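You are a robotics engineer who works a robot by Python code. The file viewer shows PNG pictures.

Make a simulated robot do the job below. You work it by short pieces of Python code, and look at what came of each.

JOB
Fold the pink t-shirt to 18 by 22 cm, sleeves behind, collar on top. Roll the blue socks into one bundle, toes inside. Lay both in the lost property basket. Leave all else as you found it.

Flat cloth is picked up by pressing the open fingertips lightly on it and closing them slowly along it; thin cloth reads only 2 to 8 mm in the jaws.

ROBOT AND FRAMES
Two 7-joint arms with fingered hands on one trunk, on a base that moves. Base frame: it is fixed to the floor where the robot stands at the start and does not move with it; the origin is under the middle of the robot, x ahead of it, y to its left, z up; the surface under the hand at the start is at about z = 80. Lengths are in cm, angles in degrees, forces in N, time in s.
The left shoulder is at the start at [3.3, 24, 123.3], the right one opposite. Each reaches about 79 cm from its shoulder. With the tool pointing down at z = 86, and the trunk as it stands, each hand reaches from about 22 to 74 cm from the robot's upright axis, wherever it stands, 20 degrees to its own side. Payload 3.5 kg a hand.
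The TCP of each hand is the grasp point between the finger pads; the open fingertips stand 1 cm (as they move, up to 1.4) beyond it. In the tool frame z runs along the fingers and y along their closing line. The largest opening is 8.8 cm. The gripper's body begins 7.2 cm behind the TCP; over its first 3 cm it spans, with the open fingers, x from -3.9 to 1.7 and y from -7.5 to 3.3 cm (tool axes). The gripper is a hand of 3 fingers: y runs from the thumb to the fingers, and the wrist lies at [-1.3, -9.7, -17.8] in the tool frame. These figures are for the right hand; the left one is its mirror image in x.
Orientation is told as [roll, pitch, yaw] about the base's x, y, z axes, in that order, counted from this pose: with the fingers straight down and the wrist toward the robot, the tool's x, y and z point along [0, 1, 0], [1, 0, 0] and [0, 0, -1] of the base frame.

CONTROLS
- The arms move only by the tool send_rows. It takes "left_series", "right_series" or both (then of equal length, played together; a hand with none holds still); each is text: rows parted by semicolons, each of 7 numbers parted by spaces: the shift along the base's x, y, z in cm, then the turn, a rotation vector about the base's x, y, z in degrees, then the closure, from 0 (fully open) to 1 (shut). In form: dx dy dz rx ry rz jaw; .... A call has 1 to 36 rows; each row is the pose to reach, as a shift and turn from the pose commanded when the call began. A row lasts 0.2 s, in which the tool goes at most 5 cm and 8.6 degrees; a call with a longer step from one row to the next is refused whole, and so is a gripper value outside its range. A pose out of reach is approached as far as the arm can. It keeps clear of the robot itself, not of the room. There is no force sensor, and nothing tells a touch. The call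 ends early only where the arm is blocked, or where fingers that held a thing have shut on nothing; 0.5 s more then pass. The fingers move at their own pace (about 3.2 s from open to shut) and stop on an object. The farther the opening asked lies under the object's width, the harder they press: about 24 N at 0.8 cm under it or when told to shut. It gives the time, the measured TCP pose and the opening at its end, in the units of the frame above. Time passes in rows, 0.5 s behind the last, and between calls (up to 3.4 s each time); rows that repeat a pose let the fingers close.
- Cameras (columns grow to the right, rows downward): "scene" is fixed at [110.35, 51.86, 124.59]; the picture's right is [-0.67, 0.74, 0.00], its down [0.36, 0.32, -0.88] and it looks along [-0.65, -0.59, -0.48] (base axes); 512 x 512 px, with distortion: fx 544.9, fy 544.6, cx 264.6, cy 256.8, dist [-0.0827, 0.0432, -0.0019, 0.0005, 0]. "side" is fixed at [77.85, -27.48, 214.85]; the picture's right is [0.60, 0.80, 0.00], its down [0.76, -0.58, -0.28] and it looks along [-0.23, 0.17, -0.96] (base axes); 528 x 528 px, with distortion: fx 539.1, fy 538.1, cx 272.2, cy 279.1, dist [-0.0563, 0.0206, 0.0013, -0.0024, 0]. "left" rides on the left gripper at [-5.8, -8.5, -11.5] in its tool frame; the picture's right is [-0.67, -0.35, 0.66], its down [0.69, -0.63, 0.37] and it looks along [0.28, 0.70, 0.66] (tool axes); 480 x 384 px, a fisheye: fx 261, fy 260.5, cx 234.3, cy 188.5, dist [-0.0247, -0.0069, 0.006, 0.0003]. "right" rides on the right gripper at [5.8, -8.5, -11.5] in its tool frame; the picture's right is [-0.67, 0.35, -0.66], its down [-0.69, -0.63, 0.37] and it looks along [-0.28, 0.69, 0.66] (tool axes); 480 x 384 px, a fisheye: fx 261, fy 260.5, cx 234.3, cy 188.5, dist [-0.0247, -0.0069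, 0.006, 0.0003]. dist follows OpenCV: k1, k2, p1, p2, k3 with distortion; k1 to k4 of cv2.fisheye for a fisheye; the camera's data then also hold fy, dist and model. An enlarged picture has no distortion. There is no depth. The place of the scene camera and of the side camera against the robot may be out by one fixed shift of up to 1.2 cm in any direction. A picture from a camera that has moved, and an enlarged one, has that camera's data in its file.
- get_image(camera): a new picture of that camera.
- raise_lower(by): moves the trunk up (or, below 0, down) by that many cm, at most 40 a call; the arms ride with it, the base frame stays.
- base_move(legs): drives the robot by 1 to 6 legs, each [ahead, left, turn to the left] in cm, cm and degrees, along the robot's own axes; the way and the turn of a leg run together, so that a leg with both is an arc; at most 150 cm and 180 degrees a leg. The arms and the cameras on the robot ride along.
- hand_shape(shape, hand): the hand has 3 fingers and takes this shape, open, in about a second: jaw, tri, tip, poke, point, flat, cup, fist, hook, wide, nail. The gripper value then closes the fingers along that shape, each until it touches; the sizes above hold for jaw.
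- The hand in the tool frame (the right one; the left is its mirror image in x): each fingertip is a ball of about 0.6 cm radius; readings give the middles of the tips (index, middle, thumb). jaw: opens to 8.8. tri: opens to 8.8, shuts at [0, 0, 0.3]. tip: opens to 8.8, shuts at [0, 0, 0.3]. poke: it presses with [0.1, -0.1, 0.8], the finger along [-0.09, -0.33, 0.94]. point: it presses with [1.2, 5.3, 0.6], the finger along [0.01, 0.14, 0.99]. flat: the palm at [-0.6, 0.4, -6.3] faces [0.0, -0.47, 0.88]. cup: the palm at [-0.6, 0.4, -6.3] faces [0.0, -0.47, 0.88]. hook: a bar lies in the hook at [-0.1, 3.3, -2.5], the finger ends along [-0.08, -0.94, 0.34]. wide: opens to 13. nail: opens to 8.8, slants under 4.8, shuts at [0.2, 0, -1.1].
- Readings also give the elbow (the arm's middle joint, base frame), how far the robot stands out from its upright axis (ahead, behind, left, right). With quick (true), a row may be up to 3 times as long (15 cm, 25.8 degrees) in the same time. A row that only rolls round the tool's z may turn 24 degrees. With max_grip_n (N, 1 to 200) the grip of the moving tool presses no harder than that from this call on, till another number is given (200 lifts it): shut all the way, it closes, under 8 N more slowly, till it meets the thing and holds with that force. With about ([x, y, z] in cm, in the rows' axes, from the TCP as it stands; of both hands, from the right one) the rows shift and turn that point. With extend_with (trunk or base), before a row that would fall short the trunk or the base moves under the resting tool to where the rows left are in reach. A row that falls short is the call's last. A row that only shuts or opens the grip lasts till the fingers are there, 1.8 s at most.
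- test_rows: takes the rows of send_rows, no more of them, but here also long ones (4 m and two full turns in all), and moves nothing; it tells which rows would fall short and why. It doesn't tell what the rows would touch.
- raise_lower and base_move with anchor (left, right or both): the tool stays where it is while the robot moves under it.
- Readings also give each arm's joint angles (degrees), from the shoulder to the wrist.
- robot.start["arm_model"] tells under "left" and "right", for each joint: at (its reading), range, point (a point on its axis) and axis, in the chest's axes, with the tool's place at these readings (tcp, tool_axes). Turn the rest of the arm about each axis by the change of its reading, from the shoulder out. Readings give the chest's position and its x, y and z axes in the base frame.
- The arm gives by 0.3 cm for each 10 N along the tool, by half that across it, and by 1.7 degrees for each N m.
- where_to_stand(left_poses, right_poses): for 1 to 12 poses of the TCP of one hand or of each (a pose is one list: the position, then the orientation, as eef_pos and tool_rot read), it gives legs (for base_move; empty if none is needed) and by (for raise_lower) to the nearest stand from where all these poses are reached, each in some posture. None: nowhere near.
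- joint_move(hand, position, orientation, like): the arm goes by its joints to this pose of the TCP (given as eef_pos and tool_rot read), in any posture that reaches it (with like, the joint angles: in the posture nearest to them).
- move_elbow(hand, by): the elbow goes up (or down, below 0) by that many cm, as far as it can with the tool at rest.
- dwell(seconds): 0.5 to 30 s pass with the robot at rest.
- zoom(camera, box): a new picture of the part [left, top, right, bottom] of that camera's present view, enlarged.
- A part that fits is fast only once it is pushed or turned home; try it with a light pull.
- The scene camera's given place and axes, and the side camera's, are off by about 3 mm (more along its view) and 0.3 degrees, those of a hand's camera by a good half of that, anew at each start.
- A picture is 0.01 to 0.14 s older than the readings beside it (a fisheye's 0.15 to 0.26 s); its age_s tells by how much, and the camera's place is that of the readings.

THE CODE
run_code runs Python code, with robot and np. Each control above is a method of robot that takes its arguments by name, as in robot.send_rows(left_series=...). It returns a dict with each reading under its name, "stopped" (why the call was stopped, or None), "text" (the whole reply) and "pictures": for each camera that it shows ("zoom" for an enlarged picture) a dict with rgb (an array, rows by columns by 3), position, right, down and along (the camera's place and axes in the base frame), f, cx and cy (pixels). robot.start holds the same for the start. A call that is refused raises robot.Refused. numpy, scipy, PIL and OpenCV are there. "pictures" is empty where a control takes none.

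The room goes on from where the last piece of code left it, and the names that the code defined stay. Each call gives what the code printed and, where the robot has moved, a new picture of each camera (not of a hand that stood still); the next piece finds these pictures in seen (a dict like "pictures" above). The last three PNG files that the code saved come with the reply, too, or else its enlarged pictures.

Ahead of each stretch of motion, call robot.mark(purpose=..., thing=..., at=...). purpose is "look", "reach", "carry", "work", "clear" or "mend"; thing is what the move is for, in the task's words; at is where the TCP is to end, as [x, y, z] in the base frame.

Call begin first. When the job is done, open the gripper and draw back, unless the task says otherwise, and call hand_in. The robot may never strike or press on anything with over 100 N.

Request:
begin()

```text
The code runs in /workdir/runs/start0.
t: 0.0
left_eef_pos: [37.81, 14.52, 99.49]
left_tool_rot: [0.2, 0.2, 0.0]
left_opening: 8.76
left_shape: jaw
left_fingertips: [[-0.48, 4.9, 0.25], [0.89, 4.97, 0.29], [0.02, -5.03, 0.09]]
left_joint angles: [15.2, -3.2, -13.6, 137.5, 48.8, -149.0, 70.9]
left_elbow: [11.6, 21.1, 94.4]
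right_eef_pos: [51.16, -23.72, 100.61]
right_tool_rot: [0.0, 0.1, 0.0]
right_opening: 8.76
right_shape: jaw
right_fingertips: [[0.49, 4.92, 0.22], [-0.93, 4.97, 0.32], [0.12, -4.97, 0.07]]
right_joint angles: [32.1, 9.6, 5.8, 111.5, 53.0, -129.0, 52.1]
right_elbow: [20.7, -27.5, 98.7]
trunk travel left (down, up): [-31.0, 14.5]
robot x, y, heading: [0.26, -0.19, -0.3]
stands out: [58.0, 23.0, 30.0, 33.0]
chest position: [-1.03, -0.04, 123.42]
chest axes: [[0.9982, 0.0, -0.0592], [0.0, 1.0, 0.0004], [0.0592, -0.0004, 0.9982]]
at 0 s; pictures: scene, right, left, side
```

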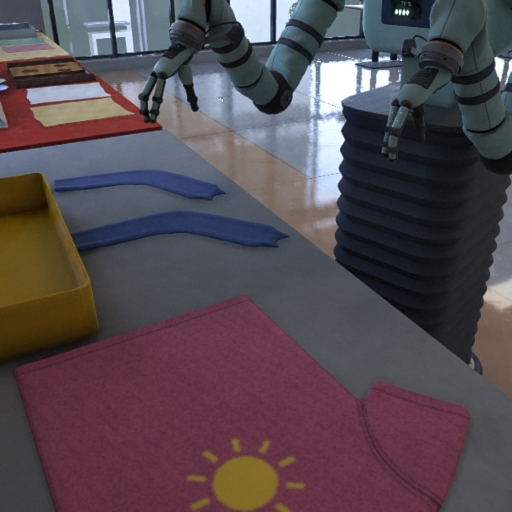

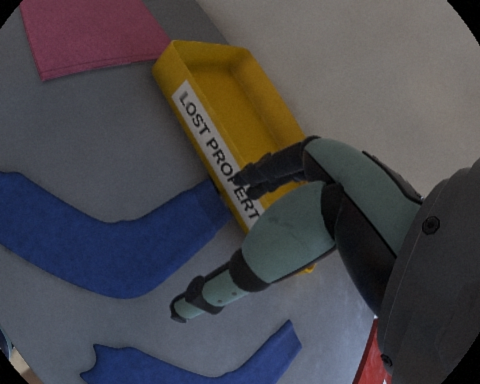

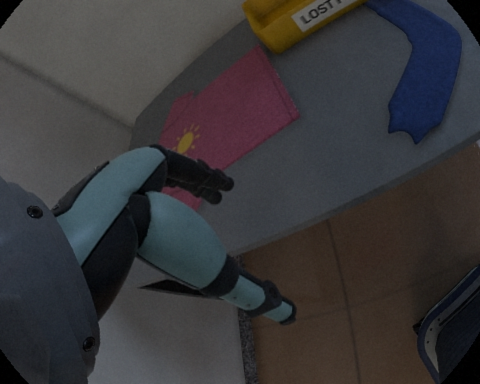

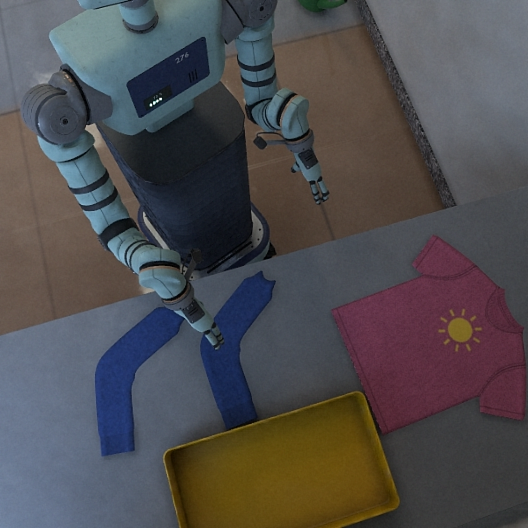

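```python
import numpy as np, cv2
from PIL import Image
print(robot.start.keys())
for k,v in robot.start['pictures'].items():
    print(k,{a:(b if a!='rgb' else b.shape) for a,b in v.items()})
print(robot.start['arm_model'])
print(robot.start['text'])
import os; print(os.listdir('.'))
for k,v in robot.start['pictures'].items():
    Image.fromarray(v['rgb']).resize((v['rgb'].shape[1]*2,v['rgb'].shape[0]*2),Image.LANCZOS).save(f'st_{k}.png')
```

```text
dict_keys(['stopped', 'text', 't', 'left_eef_pos', 'left_tool_rot', 'left_opening', 'left_shape', 'left_fingertips', 'left_joint angles', 'left_elbow', 'right_eef_pos', 'right_tool_rot', 'right_opening', 'right_shape', 'right_fingertips', 'right_joint angles', 'right_elbow', 'trunk travel left (down, up)', 'robot x, y, heading', 'stands out', 'chest position', 'chest axes', 'pictures', 'arm_model'])
scene {'position': array([110.35,  51.86, 124.59]), 'right': array([-0.6723,  0.7403,  0.    ]), 'down': array([ 0.3574,  0.3245, -0.8758]), 'along': array([-0.6483, -0.5887, -0.4828]), 'f': 544.9, 'cx': 264.6, 'cy': 256.8, 'fy': 544.6, 'dist': array([-0.0827,  0.0432, -0.0019,  0.0005,  0.    ]), 'model': 'radial', 'age_s': 0.075, 'rgb': (512, 512, 3)}
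right {'position': array([ 42.62, -17.9 , 112.06]), 'right': array([ 0.3523, -0.6692,  0.6543]), 'down': array([-0.6291, -0.6869, -0.3638]), 'along': array([ 0.6929, -0.2835, -0.663 ]), 'f': 261.0, 'cx': 234.3, 'cy': 188.5, 'fy': 260.5, 'dist': array([-0.0247, -0.0069,  0.006 ,  0.0003]), 'model': 'fisheye', 'age_s': 0.255, 'rgb': (384, 480, 3)}
left {'position': array([ 29.32,   8.6 , 110.97]), 'right': array([-0.3498, -0.6682, -0.6567]), 'down': array([-0.6318,  0.6857, -0.3612]), 'along': array([ 0.6917,  0.2885, -0.662 ]), 'f': 261.0, 'cx': 234.3, 'cy': 188.5, 'fy': 260.5, 'dist': array([-0.0247, -0.0069,  0.006 ,  0.0003]), 'model': 'fisheye', 'age_s': 0.184, 'rgb': (384, 480, 3)}
side {'position': array([ 77.85, -27.48, 214.85]), 'right': array([0.6044, 0.7967, 0.    ]), 'down': array([ 0.764 , -0.5796, -0.2836]), 'along': array([-0.2259,  0.1714, -0.9589]), 'f': 539.1, 'cx': 272.2, 'cy': 279.1, 'fy': 538.1, 'dist': array([-0.0563,  0.0206,  0.0013, -0.0024,  0.    ]), 'model': 'radial', 'age_s': 0.09, 'rgb': (528, 528, 3)}
{'left': {'at': [15.19, -3.23, -13.6, 137.5, 48.81, -149.01, 70.86], 'range': [[-66.0, 170.0], [-23.0, 147.0], [-147.0, 147.0], [2.0, 144.0], [-164.0, 164.0], [-164.0, 164.0], [-172.0, 172.0]], 'point': [[3.75, 17.35, 0.1], [4.28, 24.06, 0.17], [6.51, 23.46, -8.56], [14.37, 21.17, -28.2], [20.8, 18.92, -21.44], [29.28, 15.81, -4.23], [32.84, 15.83, -8.42]], 'axis': [[0.0006, -0.9554, -0.2952], [0.9646, -0.0774, 0.2522], [-0.2474, 0.0664, 0.9666], [-0.3158, -0.9487, -0.0157], [-0.4364, 0.1599, -0.8854], [-0.9474, -0.2833, -0.1491], [-0.6474, -0.0019, 0.7622]], 'slides': [False, False, False, False, False, False, False], 'tcp': [39.99, 14.59, -21.42], 'tool_axes': [[0.0002, 1.0, 0.0026], [0.9983, -0.0003, 0.0583], [0.0583, 0.0026, -0.9983]]}, 'right':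 {'at': [32.12, 9.62, 5.84, 111.52, 53.0, -129.02, 52.08], 'range': [[-66.0, 170.0], [-23.0, 147.0], [-147.0, 147.0], [2.0, 144.0], [-164.0, 164.0], [-164.0, 164.0], [-172.0, 172.0]], 'point': [[3.75, -17.26, 0.12], [4.81, -23.9, 0.41], [9.59, -25.01, -7.18], [23.18, -27.43, -23.36], [30.95, -26.81, -17.77], [42.53, -24.9, -2.27], [46.09, -24.91, -6.46]], 'axis': [[-0.0006, -0.9552, 0.2959], [-0.8459, -0.1573, -0.5095], [0.5287, -0.1226, -0.8399], [-0.0167, -0.9908, 0.1341], [0.5955, 0.0978, 0.7974], [0.8446, -0.5318, 0.0617], [0.6476, -0.0004, -0.762]], 'slides': [False, False, False, False, False, False, False], 'tcp': [53.24, -23.65, -19.45], 'tool_axes': [[-0.0003, 1.0, -0.0008], [0.9983, 0.0004, 0.0587], [0.0587, -0.0008, -0.9983]]}}
t: 0.0
left_eef_pos: [37.81, 14.52, 99.49]
left_tool_rot: [0.2, 0.2, 0.0]
left_opening: 8.76
left_shape: jaw
left_fingertips: [[-0.48, 4.9, 0.25], [0.89, 4.97, 0.29], [0.02, -5.03, 0.09]]
left_joint angles: [15.2, -3.2, -13.6, 137.5, 48.8, -149.0, 70.9]
left_elbow: [11.6, 21.1, 94.4]
right_eef_pos: [51.16, -23.72, 100.61]
right_tool_rot: [0.0, 0.1, 0.0]
right_opening: 8.76
right_shape: jaw
right_fingertips: [[0.49, 4.92, 0.22], [-0.93, 4.97, 0.32], [0.12, -4.97, 0.07]]
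right_joint angles: [32.1, 9.6, 5.8, 111.5, 53.0, -129.0, 52.1]
right_elbow: [20.7, -27.5, 98.7]
trunk travel left (down, up): [-31.0, 14.5]
robot x, y, heading: [0.26, -0.19, -0.3]
stands out: [58.0, 23.0, 30.0, 33.0]
chest position: [-1.03, -0.04, 123.42]
chest axes: [[0.9982, 0.0, -0.0592], [0.0, 1.0, 0.0004], [0.0592, -0.0004, 0.9982]]
['now.json', '.link', '.new', '.mark', '.shown', 'printed.txt', 'pics']
at 0 s; pictures: st_right.png, st_left.png, st_side.png
```

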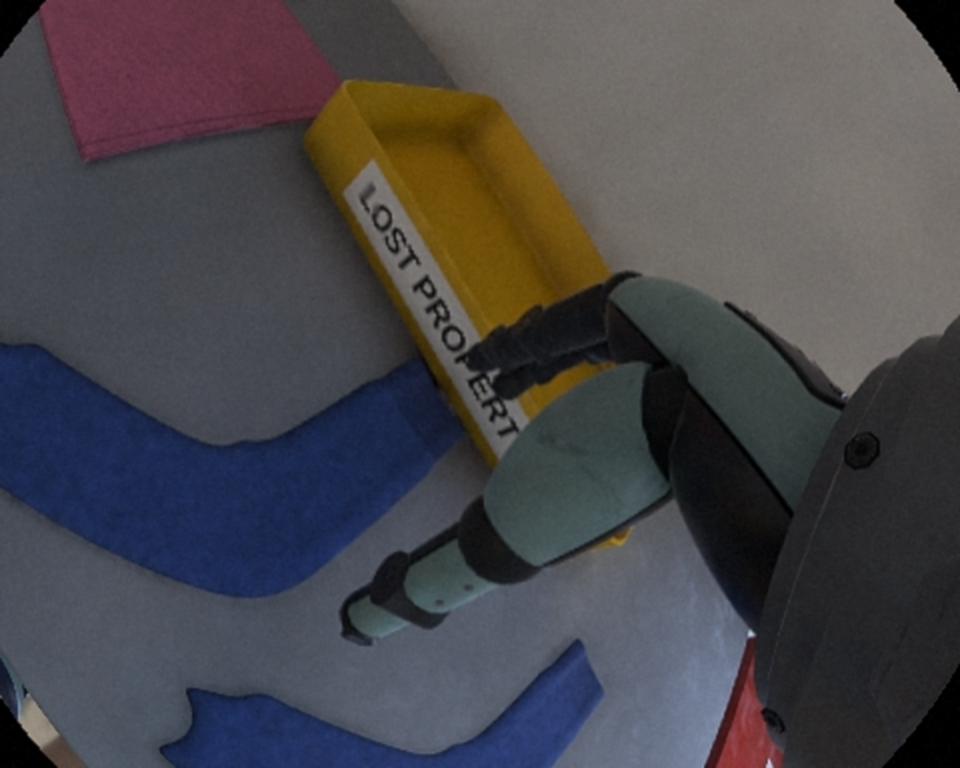

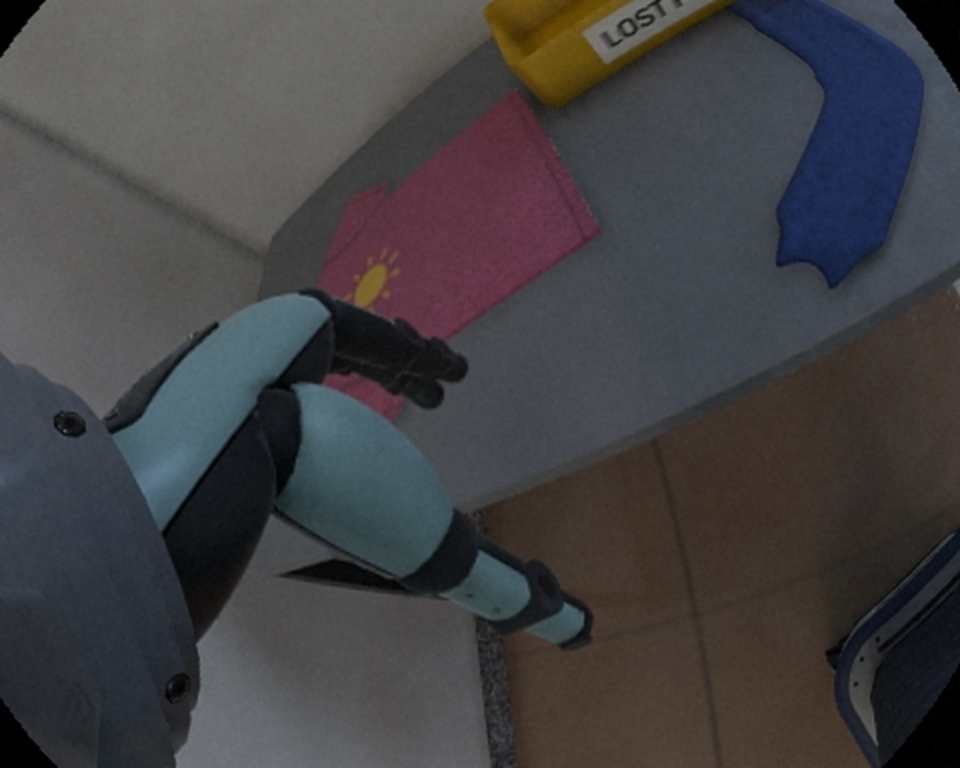

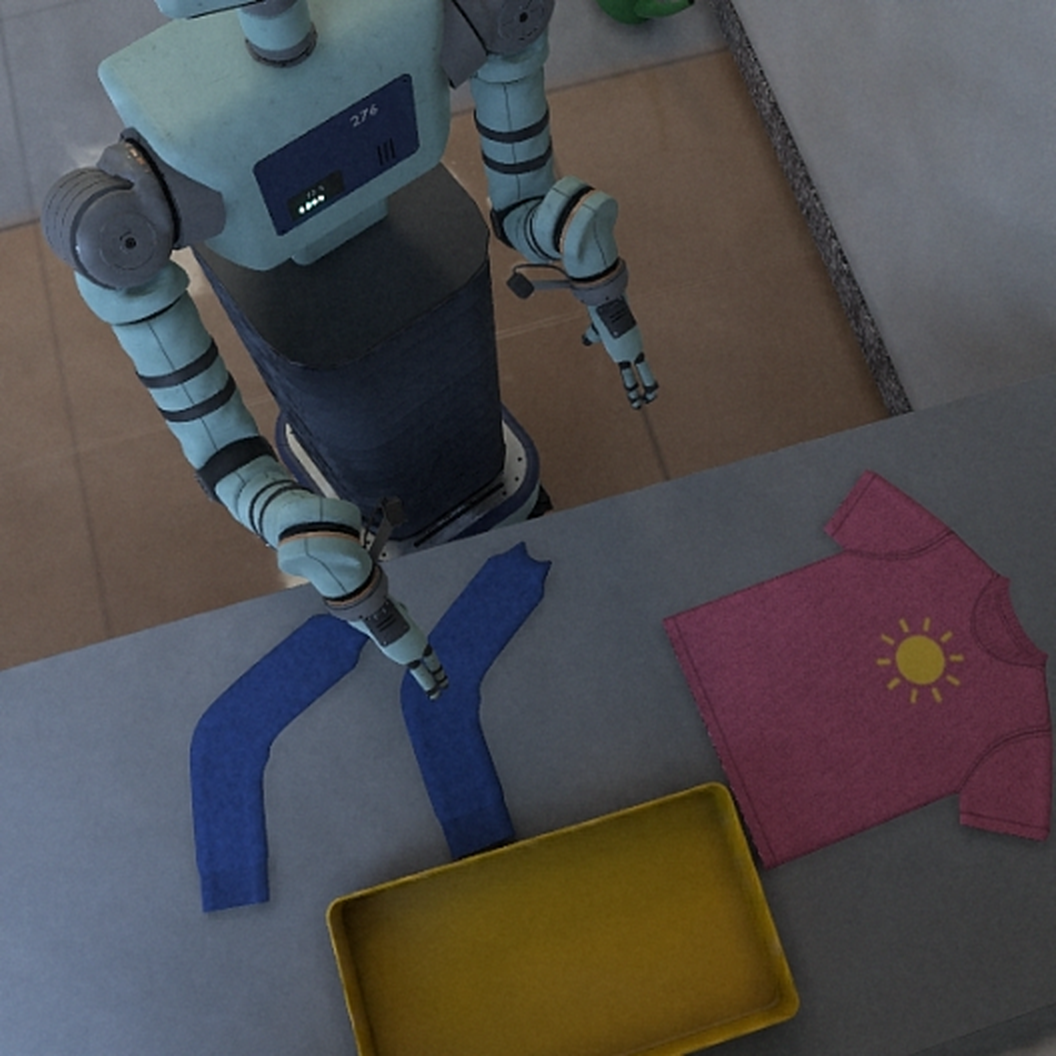

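```python
from scipy.spatial.transform import Rotation as Rot
from PIL import ImageDraw
def camR(c): return np.array([c['right'],c['down'],c['along']],float)
def proj(c,P):
    P=np.atleast_2d(np.array(P,float)); q=(P-np.array(c['position']))@camR(c).T
    x=q[:,0]/q[:,2]; y=q[:,1]/q[:,2]
    d=c.get('dist'); m=c.get('model')
    if d is not None and m=='fisheye':
        r=np.hypot(q[:,0],q[:,1]); th=np.arctan2(r,q[:,2])
        thd=th*(1+d[0]*th**2+d[1]*th**4+d[2]*th**6+d[3]*th**8)
        x=q[:,0]/np.maximum(r,1e-9)*thd; y=q[:,1]/np.maximum(r,1e-9)*thd
    elif d is not None and m=='radial':
        r2=x*x+y*y; k=1+d[0]*r2+d[1]*r2**2+d[4]*r2**3
        x,y=x*k+2*d[2]*x*y+d[3]*(r2+2*x*x), y*k+d[2]*(r2+2*y*y)+2*d[3]*x*y
        bad=(q[:,2]<=0)|(r2>1.2); x[bad]=-99;y[bad]=-99
    else:
        bad=(q[:,2]<=0); x[bad]=-99;y[bad]=-99
    return np.stack([c['f']*x+c['cx'],c.get('fy',c['f'])*y+c['cy']],1)
def ray(c,uv):
    u,v=uv; x=(u-c['cx'])/c['f']; y=(v-c['cy'])/c.get('fy',c['f'])
    d=c.get('dist'); m=c.get('model')
    if d is not None and m=='fisheye':
        thd=np.hypot(x,y); th=thd
        for i in range(30): th=thd/(1+d[0]*th**2+d[1]*th**4+d[2]*th**6+d[3]*th**8)
        q=np.array([x/thd*np.sin(th),y/thd*np.sin(th),np.cos(th)])
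    elif d is not None and m=='radial':
        p=cv2.undistortPoints(np.array([[[x,y]]],float),np.eye(3),np.array(d,float))[0,0]
        q=np.array([p[0],p[1],1])
    else: q=np.array([x,y,1])
    w=camR(c).T@q; return w/np.linalg.norm(w)
def bp(c,uv,z=80):
    w=ray(c,uv); p=np.array(c['position']); return p+w*(z-p[2])/w[2]
def tri(*obs):
    A=np.zeros((3,3));b=np.zeros(3)
    for c,uv in obs:
        w=ray(c,uv);M=np.eye(3)-np.outer(w,w);A+=M;b+=M@np.array(c['position'])
    P=np.linalg.solve(A,b)
    return P,[round(float(np.linalg.norm(np.cross(P-np.array(c['position']),ray(c,uv)))),2) for c,uv in obs]
def ortho(c,name=None,z=80,xr=(20,120),yr=(-65,65),s=8,grid=10,gain=1.4,marks=()):
    # up = +x, left = +y
    xs=np.arange(xr[1],xr[0],-1/s); ys=np.arange(yr[1],yr[0],-1/s)
    X,Y=np.meshgrid(xs,ys,indexing='ij')
    uv=proj(c,np.stack([X.ravel(),Y.ravel(),np.full(X.size,z)],1)).astype(np.float32)
    im=cv2.remap(c['rgb'],uv[:,0].reshape(X.shape),uv[:,1].reshape(X.shape),cv2.INTER_CUBIC)
    im=np.clip(im.astype(float)*gain,0,255).astype(np.uint8)
    if name is None: return im
    I=Image.fromarray(im); D=ImageDraw.Draw(I,'RGBA')
    if grid:
        for x in np.arange(np.ceil(xr[0]/grid)*grid,xr[1]+.1,grid):
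            D.line([(0,(xr[1]-x)*s),(I.width,(xr[1]-x)*s)],fill=(255,255,255,70)); D.text((2,(xr[1]-x)*s),f'x{x:.0f}',fill=(255,255,0))
        for y in np.arange(np.ceil(yr[0]/grid)*grid,yr[1]+.1,grid):
            D.line([((yr[1]-y)*s,0),((yr[1]-y)*s,I.height)],fill=(255,255,255,70)); D.text(((yr[1]-y)*s+2,2),f'y{y:.0f}',fill=(255,255,0))
    for m in marks:
        u=(yr[1]-m[1])*s; v=(xr[1]-m[0])*s; D.ellipse([u-3,v-3,u+3,v+3],outline=(0,255,0))
    I.save(name); return im
S0=robot.start['pictures']
ortho(S0['side'],'o_side.png'); ortho(S0['scene'],'o_scene.png')
ortho(S0['left'],'o_left.png')
```

```text
at 0 s; pictures: o_side.png, o_scene.png, o_left.png
```

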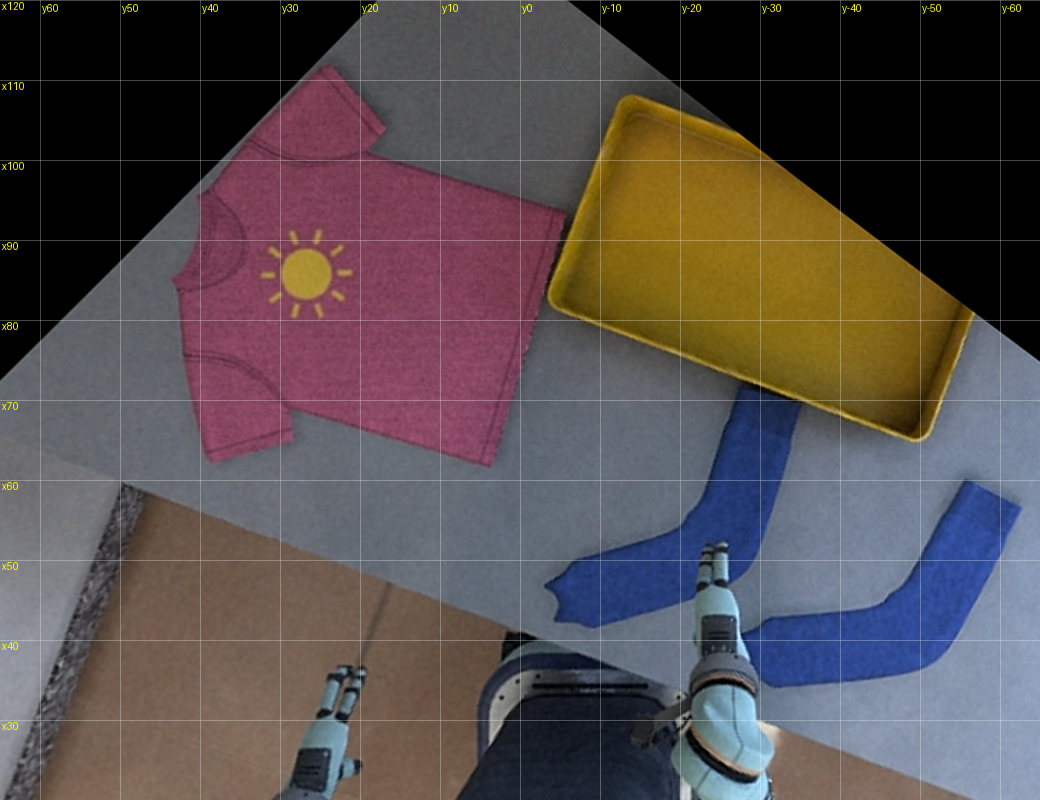

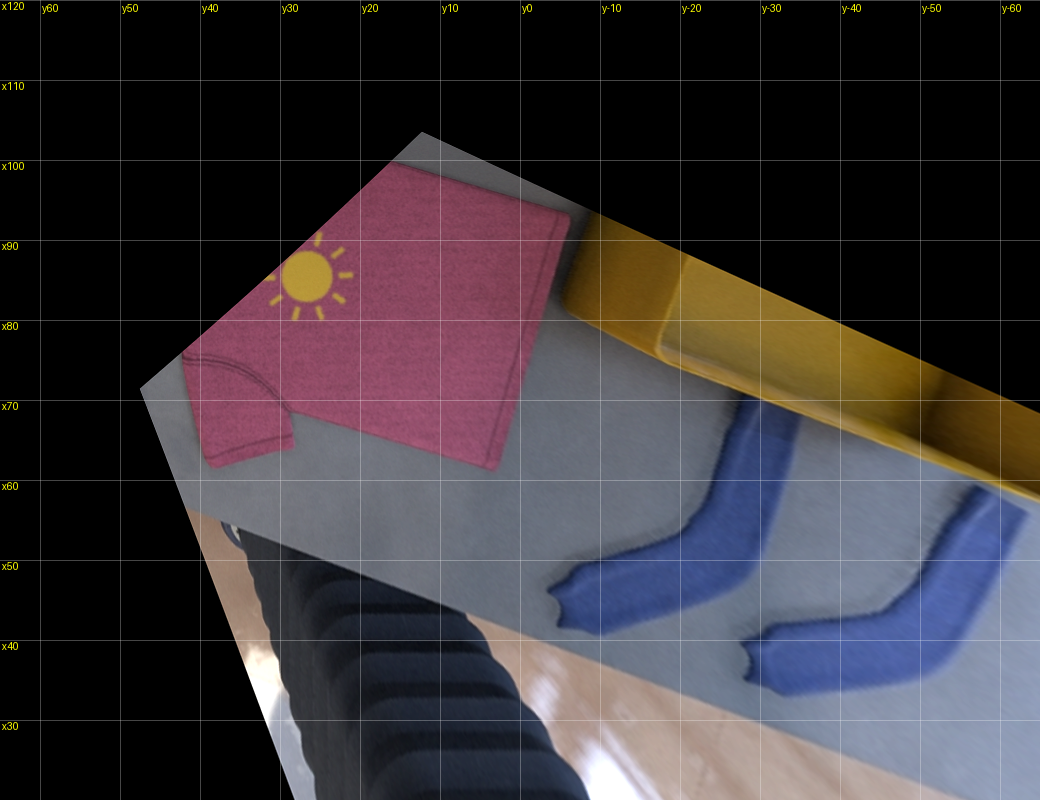

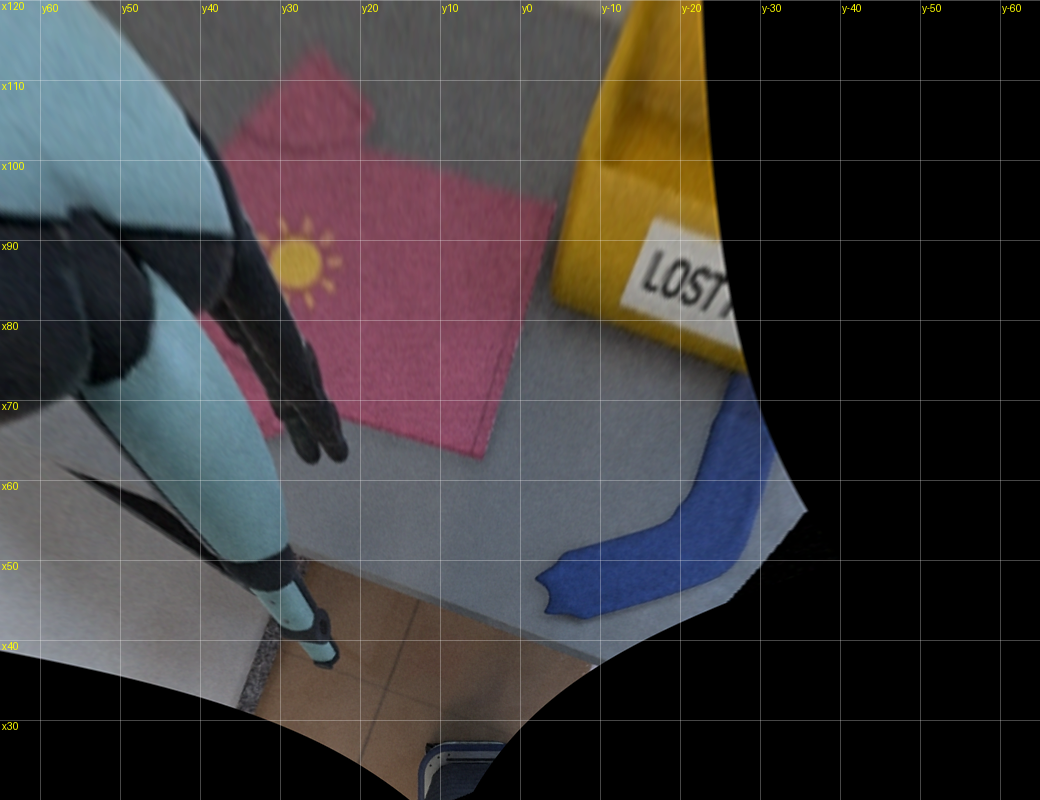

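```python
def zoom(cam,box,name=None):
    r=robot.zoom(camera=cam,box=list(box)); c=r['pictures']['zoom']
    if name: Image.fromarray(c['rgb']).save(name)
    return c
z1=zoom('side',[318,225,528,435],'z1.png')
z2=zoom('side',[85,255,295,465],'z2.png')
z3=zoom('scene',[40,100,300,360],'z3.png')
print({a:(b if a!='rgb' else b.shape) for a,b in z1.items()})
```

```text
{'position': array([ 77.85, -27.48, 214.85]), 'right': array([0.6044, 0.7967, 0.    ]), 'down': array([ 0.764 , -0.5796, -0.2836]), 'along': array([-0.2259,  0.1714, -0.9589]), 'f': 1324.3, 'cx': -112.7, 'cy': 136.7, 'age_s': 0.09, 'rgb': (528, 528, 3)}
at 0 s; pictures: z1.png, z2.png, z3.png
```

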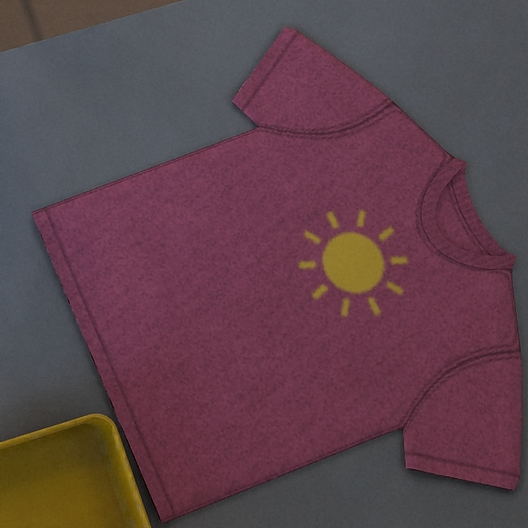

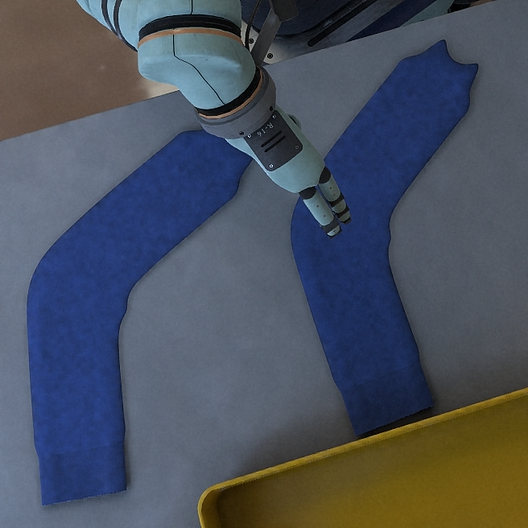

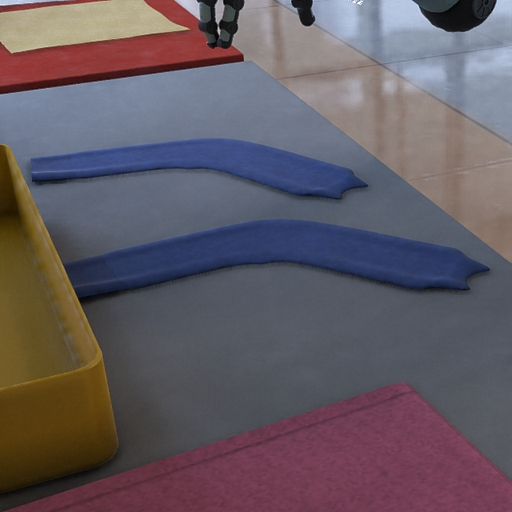

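```python
z4=zoom('scene',[0,280,130,410],'z4.png')
z5=zoom('scene',[350,360,490,500],'z5.png')
z6=zoom('scene',[195,165,300,270],'z6.png')
```

```text
at 0 s; pictures: z4.png, z5.png, z6.png
```

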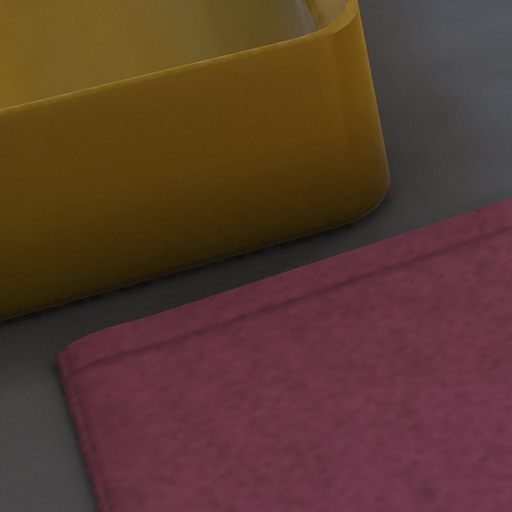

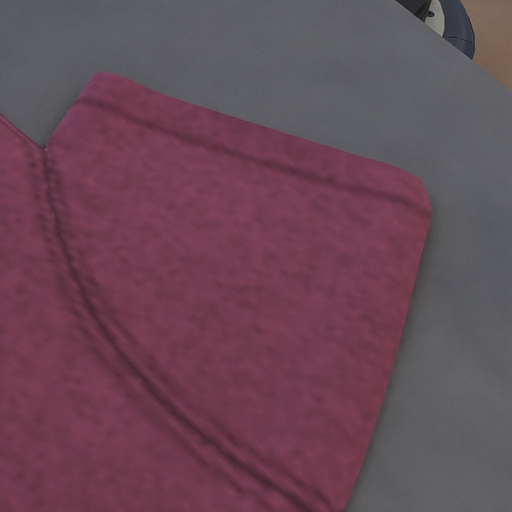

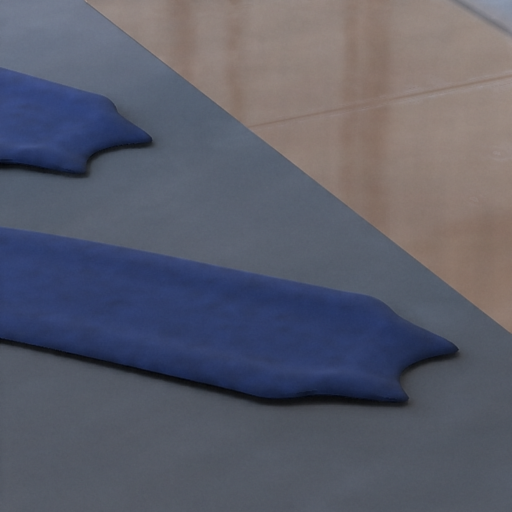

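```python
z7=zoom('right',[160,150,260,230],'z7.png')
z8=zoom('left',[230,30,330,130],'z8.png')
z9=zoom('right',[10,0,190,110],'z9.png')
```

```text
at 0 s; pictures: z7.png, z8.png, z9.png
```

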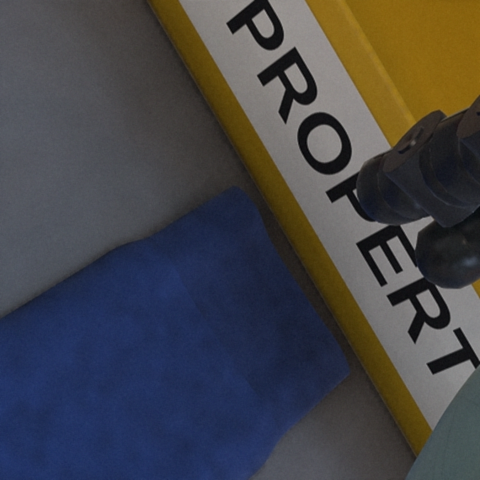

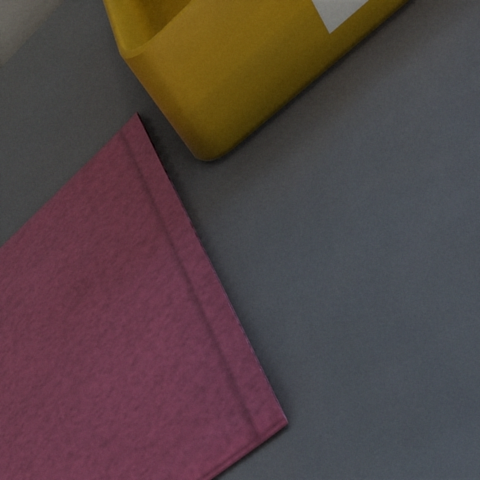

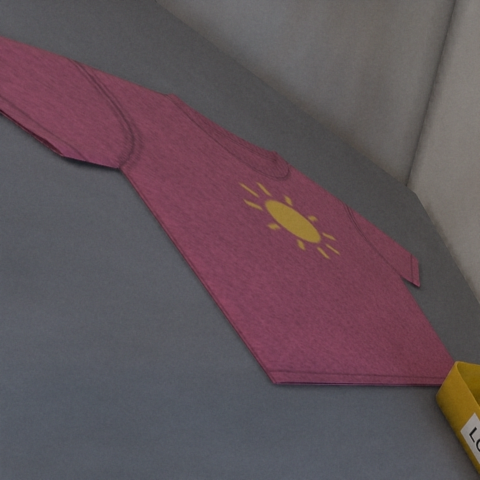

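```python
def sun(c):
    im=c['rgb'].astype(int); 
    m=((im[...,1]-im[...,2])>35)&(im[...,0]>70)
    n,lab,st,cen=cv2.connectedComponentsWithStats(m.astype(np.uint8))
    p=proj(c,[85.7,26.7,80.5])[0]
    k=min([i for i in range(1,n) if st[i,4]>40],key=lambda i:np.linalg.norm(cen[i]-p))
    return cen[k],st[k]
zs=zoom('scene',[180,400,292,512]); zl=zoom('left',[160,115,215,170])
obs=[]
for c in (z1,zs,zl,z9):
    p,st=sun(c); print(p,st); obs.append((c,p))
print(tri(*obs)); print(tri(obs[0],obs[1]),tri(obs[0],obs[2]),tri(obs[0],obs[3]),tri(obs[1],obs[2]),tri(obs[1],obs[3]))
# hem near corner
print('hem',tri((z1,(33,213)),(z3,(405,384)),(z8,(288,421)),(z9,(274,382))))
sd=S0['side']
for p in [(0,335),(150,298),(300,243),(400,220),(455,205),(527,187)]: print('edge',bp(sd,p,80).round(1))
for p in [(445,207),(358,15)]: print('skirt',bp(sd,p,0).round(1))
for p in [(457,205),(366,0)]: print('skirt top',bp(sd,p,8).round(1))
for p in [(470,527),(527,505)]: print('far',bp(sd,p,80).round(1))
L=S0['left']
for p in [(136,118),(200,55),(130,145)]: print('far L',bp(L,p,80).round(1))
for p in [(243,380),(237,260)]: print('skirt L',bp(L,p,8).round(1))
za=zoom('side',[400,400,528,528],'za.png'); zb=zoom('left',[90,200,480,384],'zb.png'); zc=zoom('side',[100,150,300,350],'zc.png')
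```

```text
[352.86130868 262.29800853] [ 323  233   61   60 2812]
[297.82895168 377.73416961] [  153   255   290   247 54926]
[233.38852396 251.0310085 ] [  180   177   109   150 10352]
[292.64469619 221.02265705] [266 201  54  41 971]
(array([85.79170412, 27.19175731, 80.47191428]), [0.59, 0.12, 0.4, 0.31])
(array([85.80108792, 26.82464871, 80.05813362]), [0.15, 0.15]) (array([85.86549192, 27.17455079, 80.26131929]), [0.49, 0.49]) (array([85.64307518, 26.80700718, 80.75665004]), [0.41, 0.41]) (array([85.85651408, 27.39548135, 80.52881968]), [0.24, 0.24]) (array([85.85112445, 27.33128213, 80.6278352 ]), [0.18, 0.18])
hem (array([62.02535561,  4.22301892, 80.50787813]), [0.61, 0.13, 0.54, 0.27])
edge [ 15.9 -67.8  80. ]
edge [ 31.1 -31.6  80. ]
edge [42.6  8.6 80. ]
edge [53.7 34.4 80. ]
edge [59.5 49.5 80. ]
edge [67.7 69.7 80. ]
skirt [46.6 91.  -0. ]
skirt [-56.  127.6   0. ]
skirt top [50.2 91.3  8. ]
skirt top [-55.6 130.9   8. ]
far [122.1  -3.   80. ]
far [127.  11.  80.]
far L [139.3  47.4  80. ]
far L [124.5   8.1  80. ]
far L [123.1  53.   80. ]
skirt L [38.6 98.6  8. ]
skirt L [97.4 72.   8. ]
at 0 s; pictures: za.png, zb.png, zc.png
```

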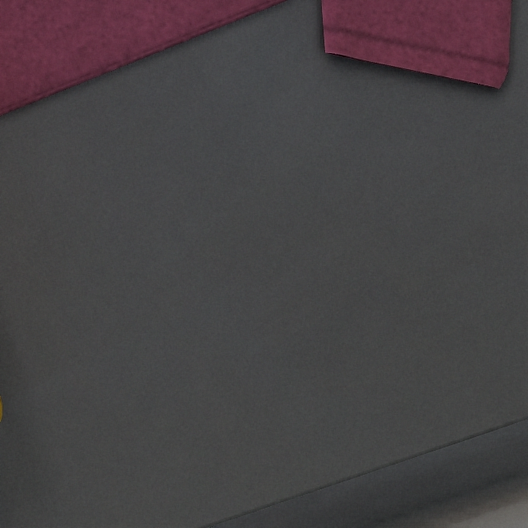

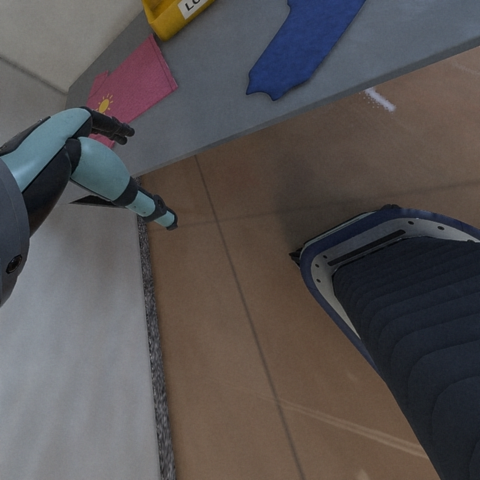

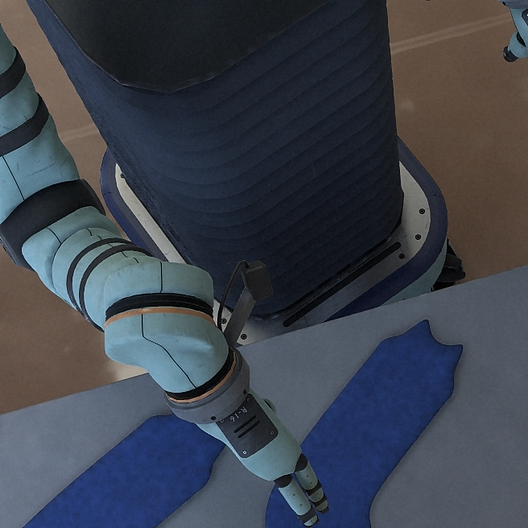

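```python
TH=np.radians(-20.6)
RT=Rot.from_euler('z',TH).as_matrix()   # table axes (u into the table, v to the left) in base
def B(p): return RT@np.array(p,float)
def T(p): return RT.T@np.array(p,float)
OFF={'side':np.array([0.1,0.55,0.2]),'scene':np.array([0.05,0.3,0.2])}
def fix(c,cam):
    c=dict(c); c['position']=np.array(c['position'])+OFF.get(cam,0); return c
def orthoT(c,name=None,z=80.4,ur=(30,110),vr=(10,90),s=10,grid=5,gain=1.5,marks=()):
    c2=dict(c)
    for k in ('position','right','down','along'): c2[k]=T(c[k])
    return ortho(c2,name,z,ur,vr,s,grid,gain,marks)
orthoT(fix(z1,'side'),'t1.png',z=80.5,ur=(35,100),vr=(15,80),s=14)
# basket rim height from side + scene
sc=fix(S0['scene'],'scene'); sd=fix(S0['side'],'side')
for zz in (87,88,89,90):
    print(zz,T(bp(sd,(361,393),zz)).round(1),T(bp(sc,(90,286),zz)).round(1),'|',T(bp(sd,(165,454),zz)).round(1),T(bp(sc,(42,174),zz)).round(1))
orthoT(sd,'t2.png',z=88.5,ur=(30,115),vr=(-50,40),s=11)
AM=robot.start['arm_model']
def fk(hand,q):
    m=AM[hand]; M=np.eye(4); pts=[]
    for i in range(7):
        a=np.array(m['axis'][i]);a=a/np.linalg.norm(a);p=np.array(m['point'][i])
        pts.append(M[:3,:3]@p+M[:3,3])
        R=Rot.from_rotvec(a*np.radians(q[i]-m['at'][i])).as_matrix()
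        A=np.eye(4);A[:3,:3]=R;A[:3,3]=p-R@p; M=M@A
    return M[:3,:3]@np.array(m['tcp'])+M[:3,3], M[:3,:3]@np.array(m['tool_axes']).T, pts
R0=np.array([[0,1,0],[1,0,0],[0,0,-1]],float).T
def Rtool(rpy): return Rot.from_euler('xyz',rpy,degrees=True).as_matrix()@R0
from scipy.optimize import least_squares
CH=np.array(robot.start['chest axes']).T
def ik(hand,p,R,q0=None,chest=(-1.3,0,123.4),C=CH):
    # p,R in robot axes
    m=AM[hand]; q0=np.array(m['at'] if q0 is None else q0,float); lo,hi=np.array(m['range']).T
    pc=C.T@(np.array(p)-np.array(chest)); Rc=C.T@R
    def f(q):
        P,Q,_=fk(hand,q); return np.r_[P-pc,20*Rot.from_matrix(Q@Rc.T).as_rotvec(),0.002*(q-q0)]
    s=least_squares(f,np.clip(q0,lo+3,hi-3),bounds=(lo+2,hi-2))
    el=C@fk(hand,s.x)[2][3]+np.array(chest)
    return s.x.round(0),round(float(np.linalg.norm(s.fun[:6])),2),el.round(0)
rb=np.array([12,44,0])
for hand,p,rpy in [('left',(47,60,81),(0,0,0)),('right',(58,28,81),(0,0,0)),('left',(50,62,129),(0,0,0)),('left',(50,62,129),(0,-45,0)),('right',(50,29,122),(0,-45,0)),('left',(82,62,92),(0,-20,0)),('right',(80,30,84),(0,-20,0)),('left',(44,62,81),(0,0,0)),('left',(74,70,81),(0,0,-90)),('right',(59,70,81),(0,0,90)),('left',(74,30,83),(0,0,-70)),('right',(59,30,83),(0,0,70))]:
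    print(hand,p,rpy,ik(hand,np.array(p)-rb,Rtool(rpy)))
```

```text
87 [78.8 25.  87. ] [77.9 23.3 87. ] | [ 79.  -22.1  87. ] [ 78.  -24.7  87. ]
88 [78.8 24.8 88. ] [78.1 25.  88. ] | [ 79.  -21.9  88. ] [ 78.1 -21.7  88. ]
89 [78.8 24.7 89. ] [78.2 26.7 89. ] | [ 79.  -21.7  89. ] [ 78.3 -18.7  89. ]
90 [78.9 24.5 90. ] [78.4 28.4 90. ] | [ 79.1 -21.6  90. ] [ 78.5 -15.7  90. ]
left (47, 60, 81) (0, 0, 0) (array([ -2.,  22., -31., 120.,  20., -88.,  64.]), 0.0, array([ 2., 34., 95.]))
right (58, 28, 81) (0, 0, 0) (array([ 13.,  12., -20., 100.,  23., -84.,  50.]), 0.0, array([ 10., -29.,  94.]))
left (50, 62, 129) (0, 0, 0) (array([ 126.,  -21.,   84.,  116.,  -12., -162.,    8.]), 6.28, array([ 25.,   3., 135.]))
left (50, 62, 129) (0, -45, 0) (array([  70.,  -21.,   12.,  142.,   32., -162.,   47.]), 4.98, array([ 27.,   8., 112.]))
right (50, 29, 122) (0, -45, 0) (array([  42.,  -21.,  -14.,  142.,    2., -129.,   39.]), 6.1, array([ 20., -10., 102.]))
left (82, 62, 92) (0, -20, 0) (array([ 49.,  18., -22.,  57.,  19., -50.,  46.]), 0.0, array([ 28.,  28., 105.]))
right (80, 30, 84) (0, -20, 0) (array([ 46.,   9., -21.,  47.,   1., -38.,  50.]), 0.0, array([ 26., -24., 103.]))
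left (44, 62, 81) (0, 0, 0) (array([ -8.,  25., -30., 125.,  19., -86.,  63.]), 0.0, array([-1., 36., 96.]))
left (74, 70, 81) (0, 0, -90) (array([ 64.,  17.,  53.,  11.,  31., -89., -88.]), 4.56, array([ 31.,  29., 112.]))
right (59, 70, 81) (0, 0, 90) (array([ 74., -21., -86.,  14., 127., -39., -52.]), 4.5, array([ 25.,  -5., 112.]))
left (74, 30, 83) (0, 0, -70) (array([ 74.,  -9., -65.,  11., 110., -38., -45.]), 6.08, array([ 29.,  11., 113.]))
right (59, 30, 83) (0, 0, 70) (array([  24.,    5.,    3.,   84.,   72., -107.,  -28.]), 0.0, array([ 17., -25.,  96.]))
at 0 s; pictures: t1.png, t2.png
```

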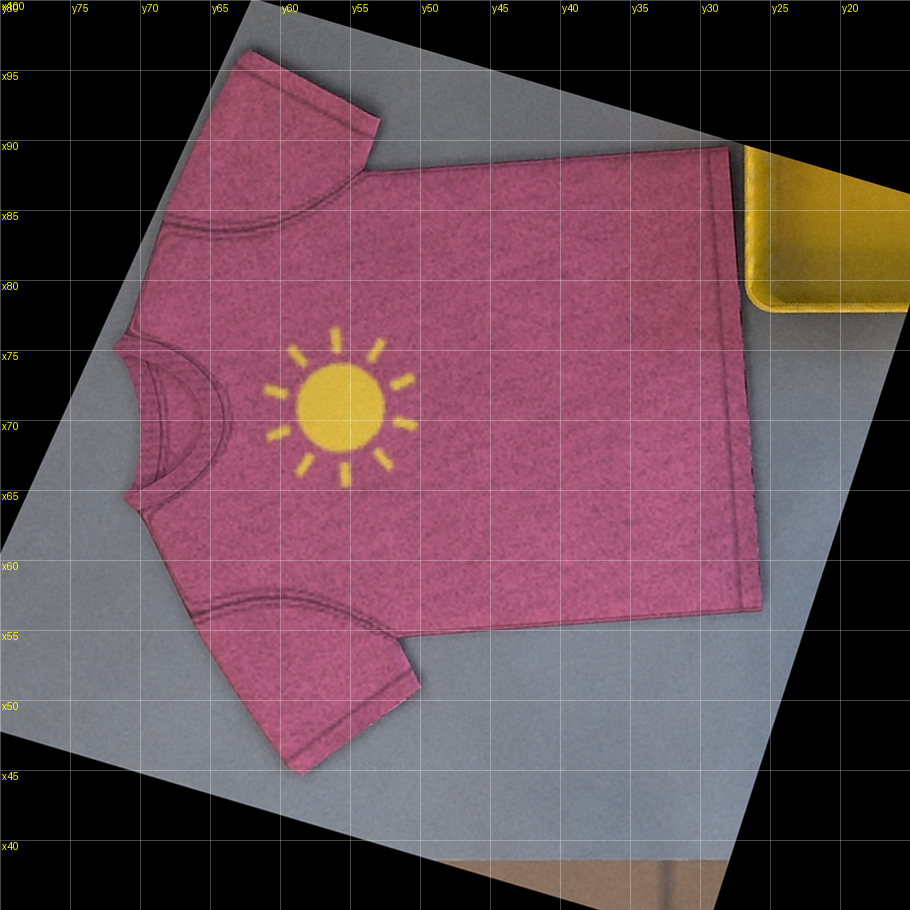

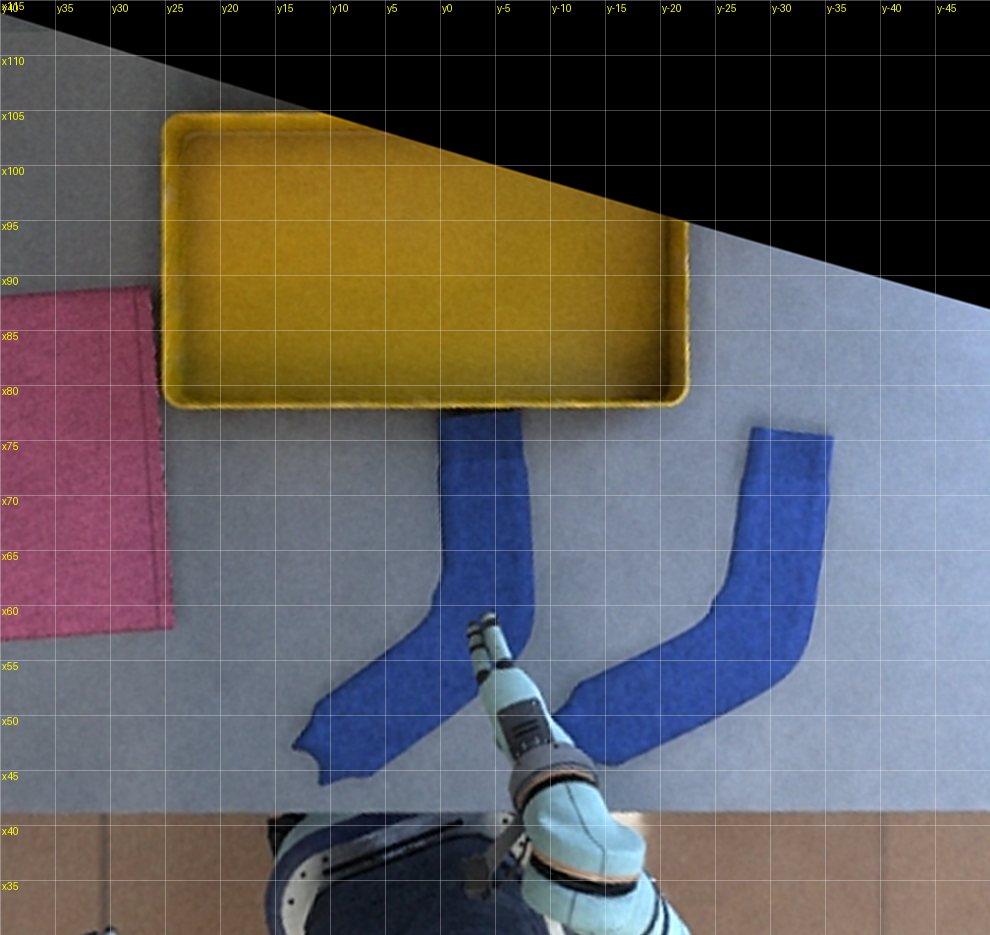

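```python
def rows_txt(rows): return '; '.join(' '.join(f'{x:.3f}' for x in r) for r in rows)
def test_rel(hand,poses):
    p0=np.array(robot.start[hand+'_eef_pos']); r0=Rot.from_euler('xyz',robot.start[hand+'_tool_rot'],degrees=True)
    rows=[]
    for p,rpy in poses:
        rv=(Rot.from_euler('xyz',rpy,degrees=True)*r0.inv()).as_rotvec(degrees=True)
        rows.append([*(np.array(p)-p0),*rv,0.5])
    r=robot.test_rows(**{hand+'_series':rows_txt(rows)})
    return r['text']
for pit in (0,-30,-60,-90):
    print(pit,test_rel('left',[((36,17,81),(0,0,0)),((48,17,105),(0,pit/2,0)),((48,17,128),(0,pit,0)),((42,17,128),(0,pit,0)),((38,17,128),(0,pit,0)),((34,17,128),(0,pit,0))]))
    print(pit,test_rel('right',[((46,-15,81),(0,0,0)),((48,-15,100),(0,pit/2,0)),((48,-15,120),(0,pit,0)),((42,-15,120),(0,pit,0)),((38,-15,120),(0,pit,0)),((34,-15,120),(0,pit,0))]))
```

```text
0 every row is in reach
left fingertips at the last pose, as now bent (base frame): [[38.8, 16.5, 127.9], [38.9, 17.9, 127.8], [28.9, 17.0, 128.0]]
0 every row is in reach
right fingertips at the last pose, as now bent (base frame): [[38.8, -14.5, 120.0], [38.9, -15.9, 119.9], [28.9, -15.0, 120.1]]
-30 left hand would fall short: row 5, 6 (row 5: joint 4, 6 at its end (1 is at the shoulder); short by 2.2 cm and 0.0 degrees; the last pose is in reach with the trunk moved by -5.0 cm; with extend_with the robot looks for a place from which the rows are in reach)
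left fingertips at the last pose, as now bent (base frame): [[38.2, 16.5, 130.4], [38.4, 17.9, 130.4], [29.6, 17.0, 125.5]]
-30 right hand would fall short: row 4, 5, 6 (row 4: joint 4 at its end (1 is at the shoulder); short by 0.9 cm and 0.0 degrees; the last pose is in reach with the trunk moved by -15.0 cm; with extend_with the robot looks for a place from which the rows are in reach)
right fingertips at the last pose, as now bent (base frame): [[38.2, -14.5, 122.4], [38.4, -15.9, 122.4], [29.6, -15.0, 117.6]]
-60 left hand would fall short: row 4, 5, 6 (row 4: joint 4 at its end (1 is at the shoulder); short by 5.0 cm and 0.0 degrees; the last pose is in reach with the trunk moved by -20.0 cm; with extend_with the robot looks for a place from which the rows are in reach)
left fingertips at the last pose, as now bent (base frame): [[36.5, 16.5, 132.3], [36.7, 17.9, 132.3], [31.5, 17.0, 123.8]]
-60 right hand would fall short: row 4, 5, 6 (row 4: joint 4 at its end (1 is at the shoulder); short by 4.0 cm and 0.0 degrees; no clear posture reaches the last pose from here; it does with the base 10.0 cm ahead and 0.0 to the left and the trunk moved by -30.0; with extend_with the robot looks for a place from which the rows are in reach)
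right fingertips at the last pose, as now bent (base frame): [[36.5, -14.5, 124.3], [36.6, -15.9, 124.4], [31.5, -15.0, 115.8]]
-90 left hand would fall short: row 4, 5, 6 (row 4: joint 4 at its end (1 is at the shoulder); short by 1.8 cm and 0.0 degrees; the last pose is in reach with the trunk moved by -25.0 cm; with extend_with the robot looks for a place from which the rows are in reach)
left fingertips at the last pose, as now bent (base frame): [[34.1, 16.5, 133.0], [34.2, 17.9, 133.1], [34.0, 17.0, 123.1]]
-90 right hand would fall short: row 5, 6 (row 5: joint 4 at its end (1 is at the shoulder); short by 0.8 cm and 0.0 degrees; the last pose is in reach with the trunk moved by 5.0 cm; with extend_with the robot looks for a place from which the rows are in reach)
right fingertips at the last pose, as now bent (base frame): [[34.1, -14.5, 125.1], [34.2, -15.9, 125.2], [34.0, -15.0, 115.2]]
at 0 s; pictures: scene, side
```

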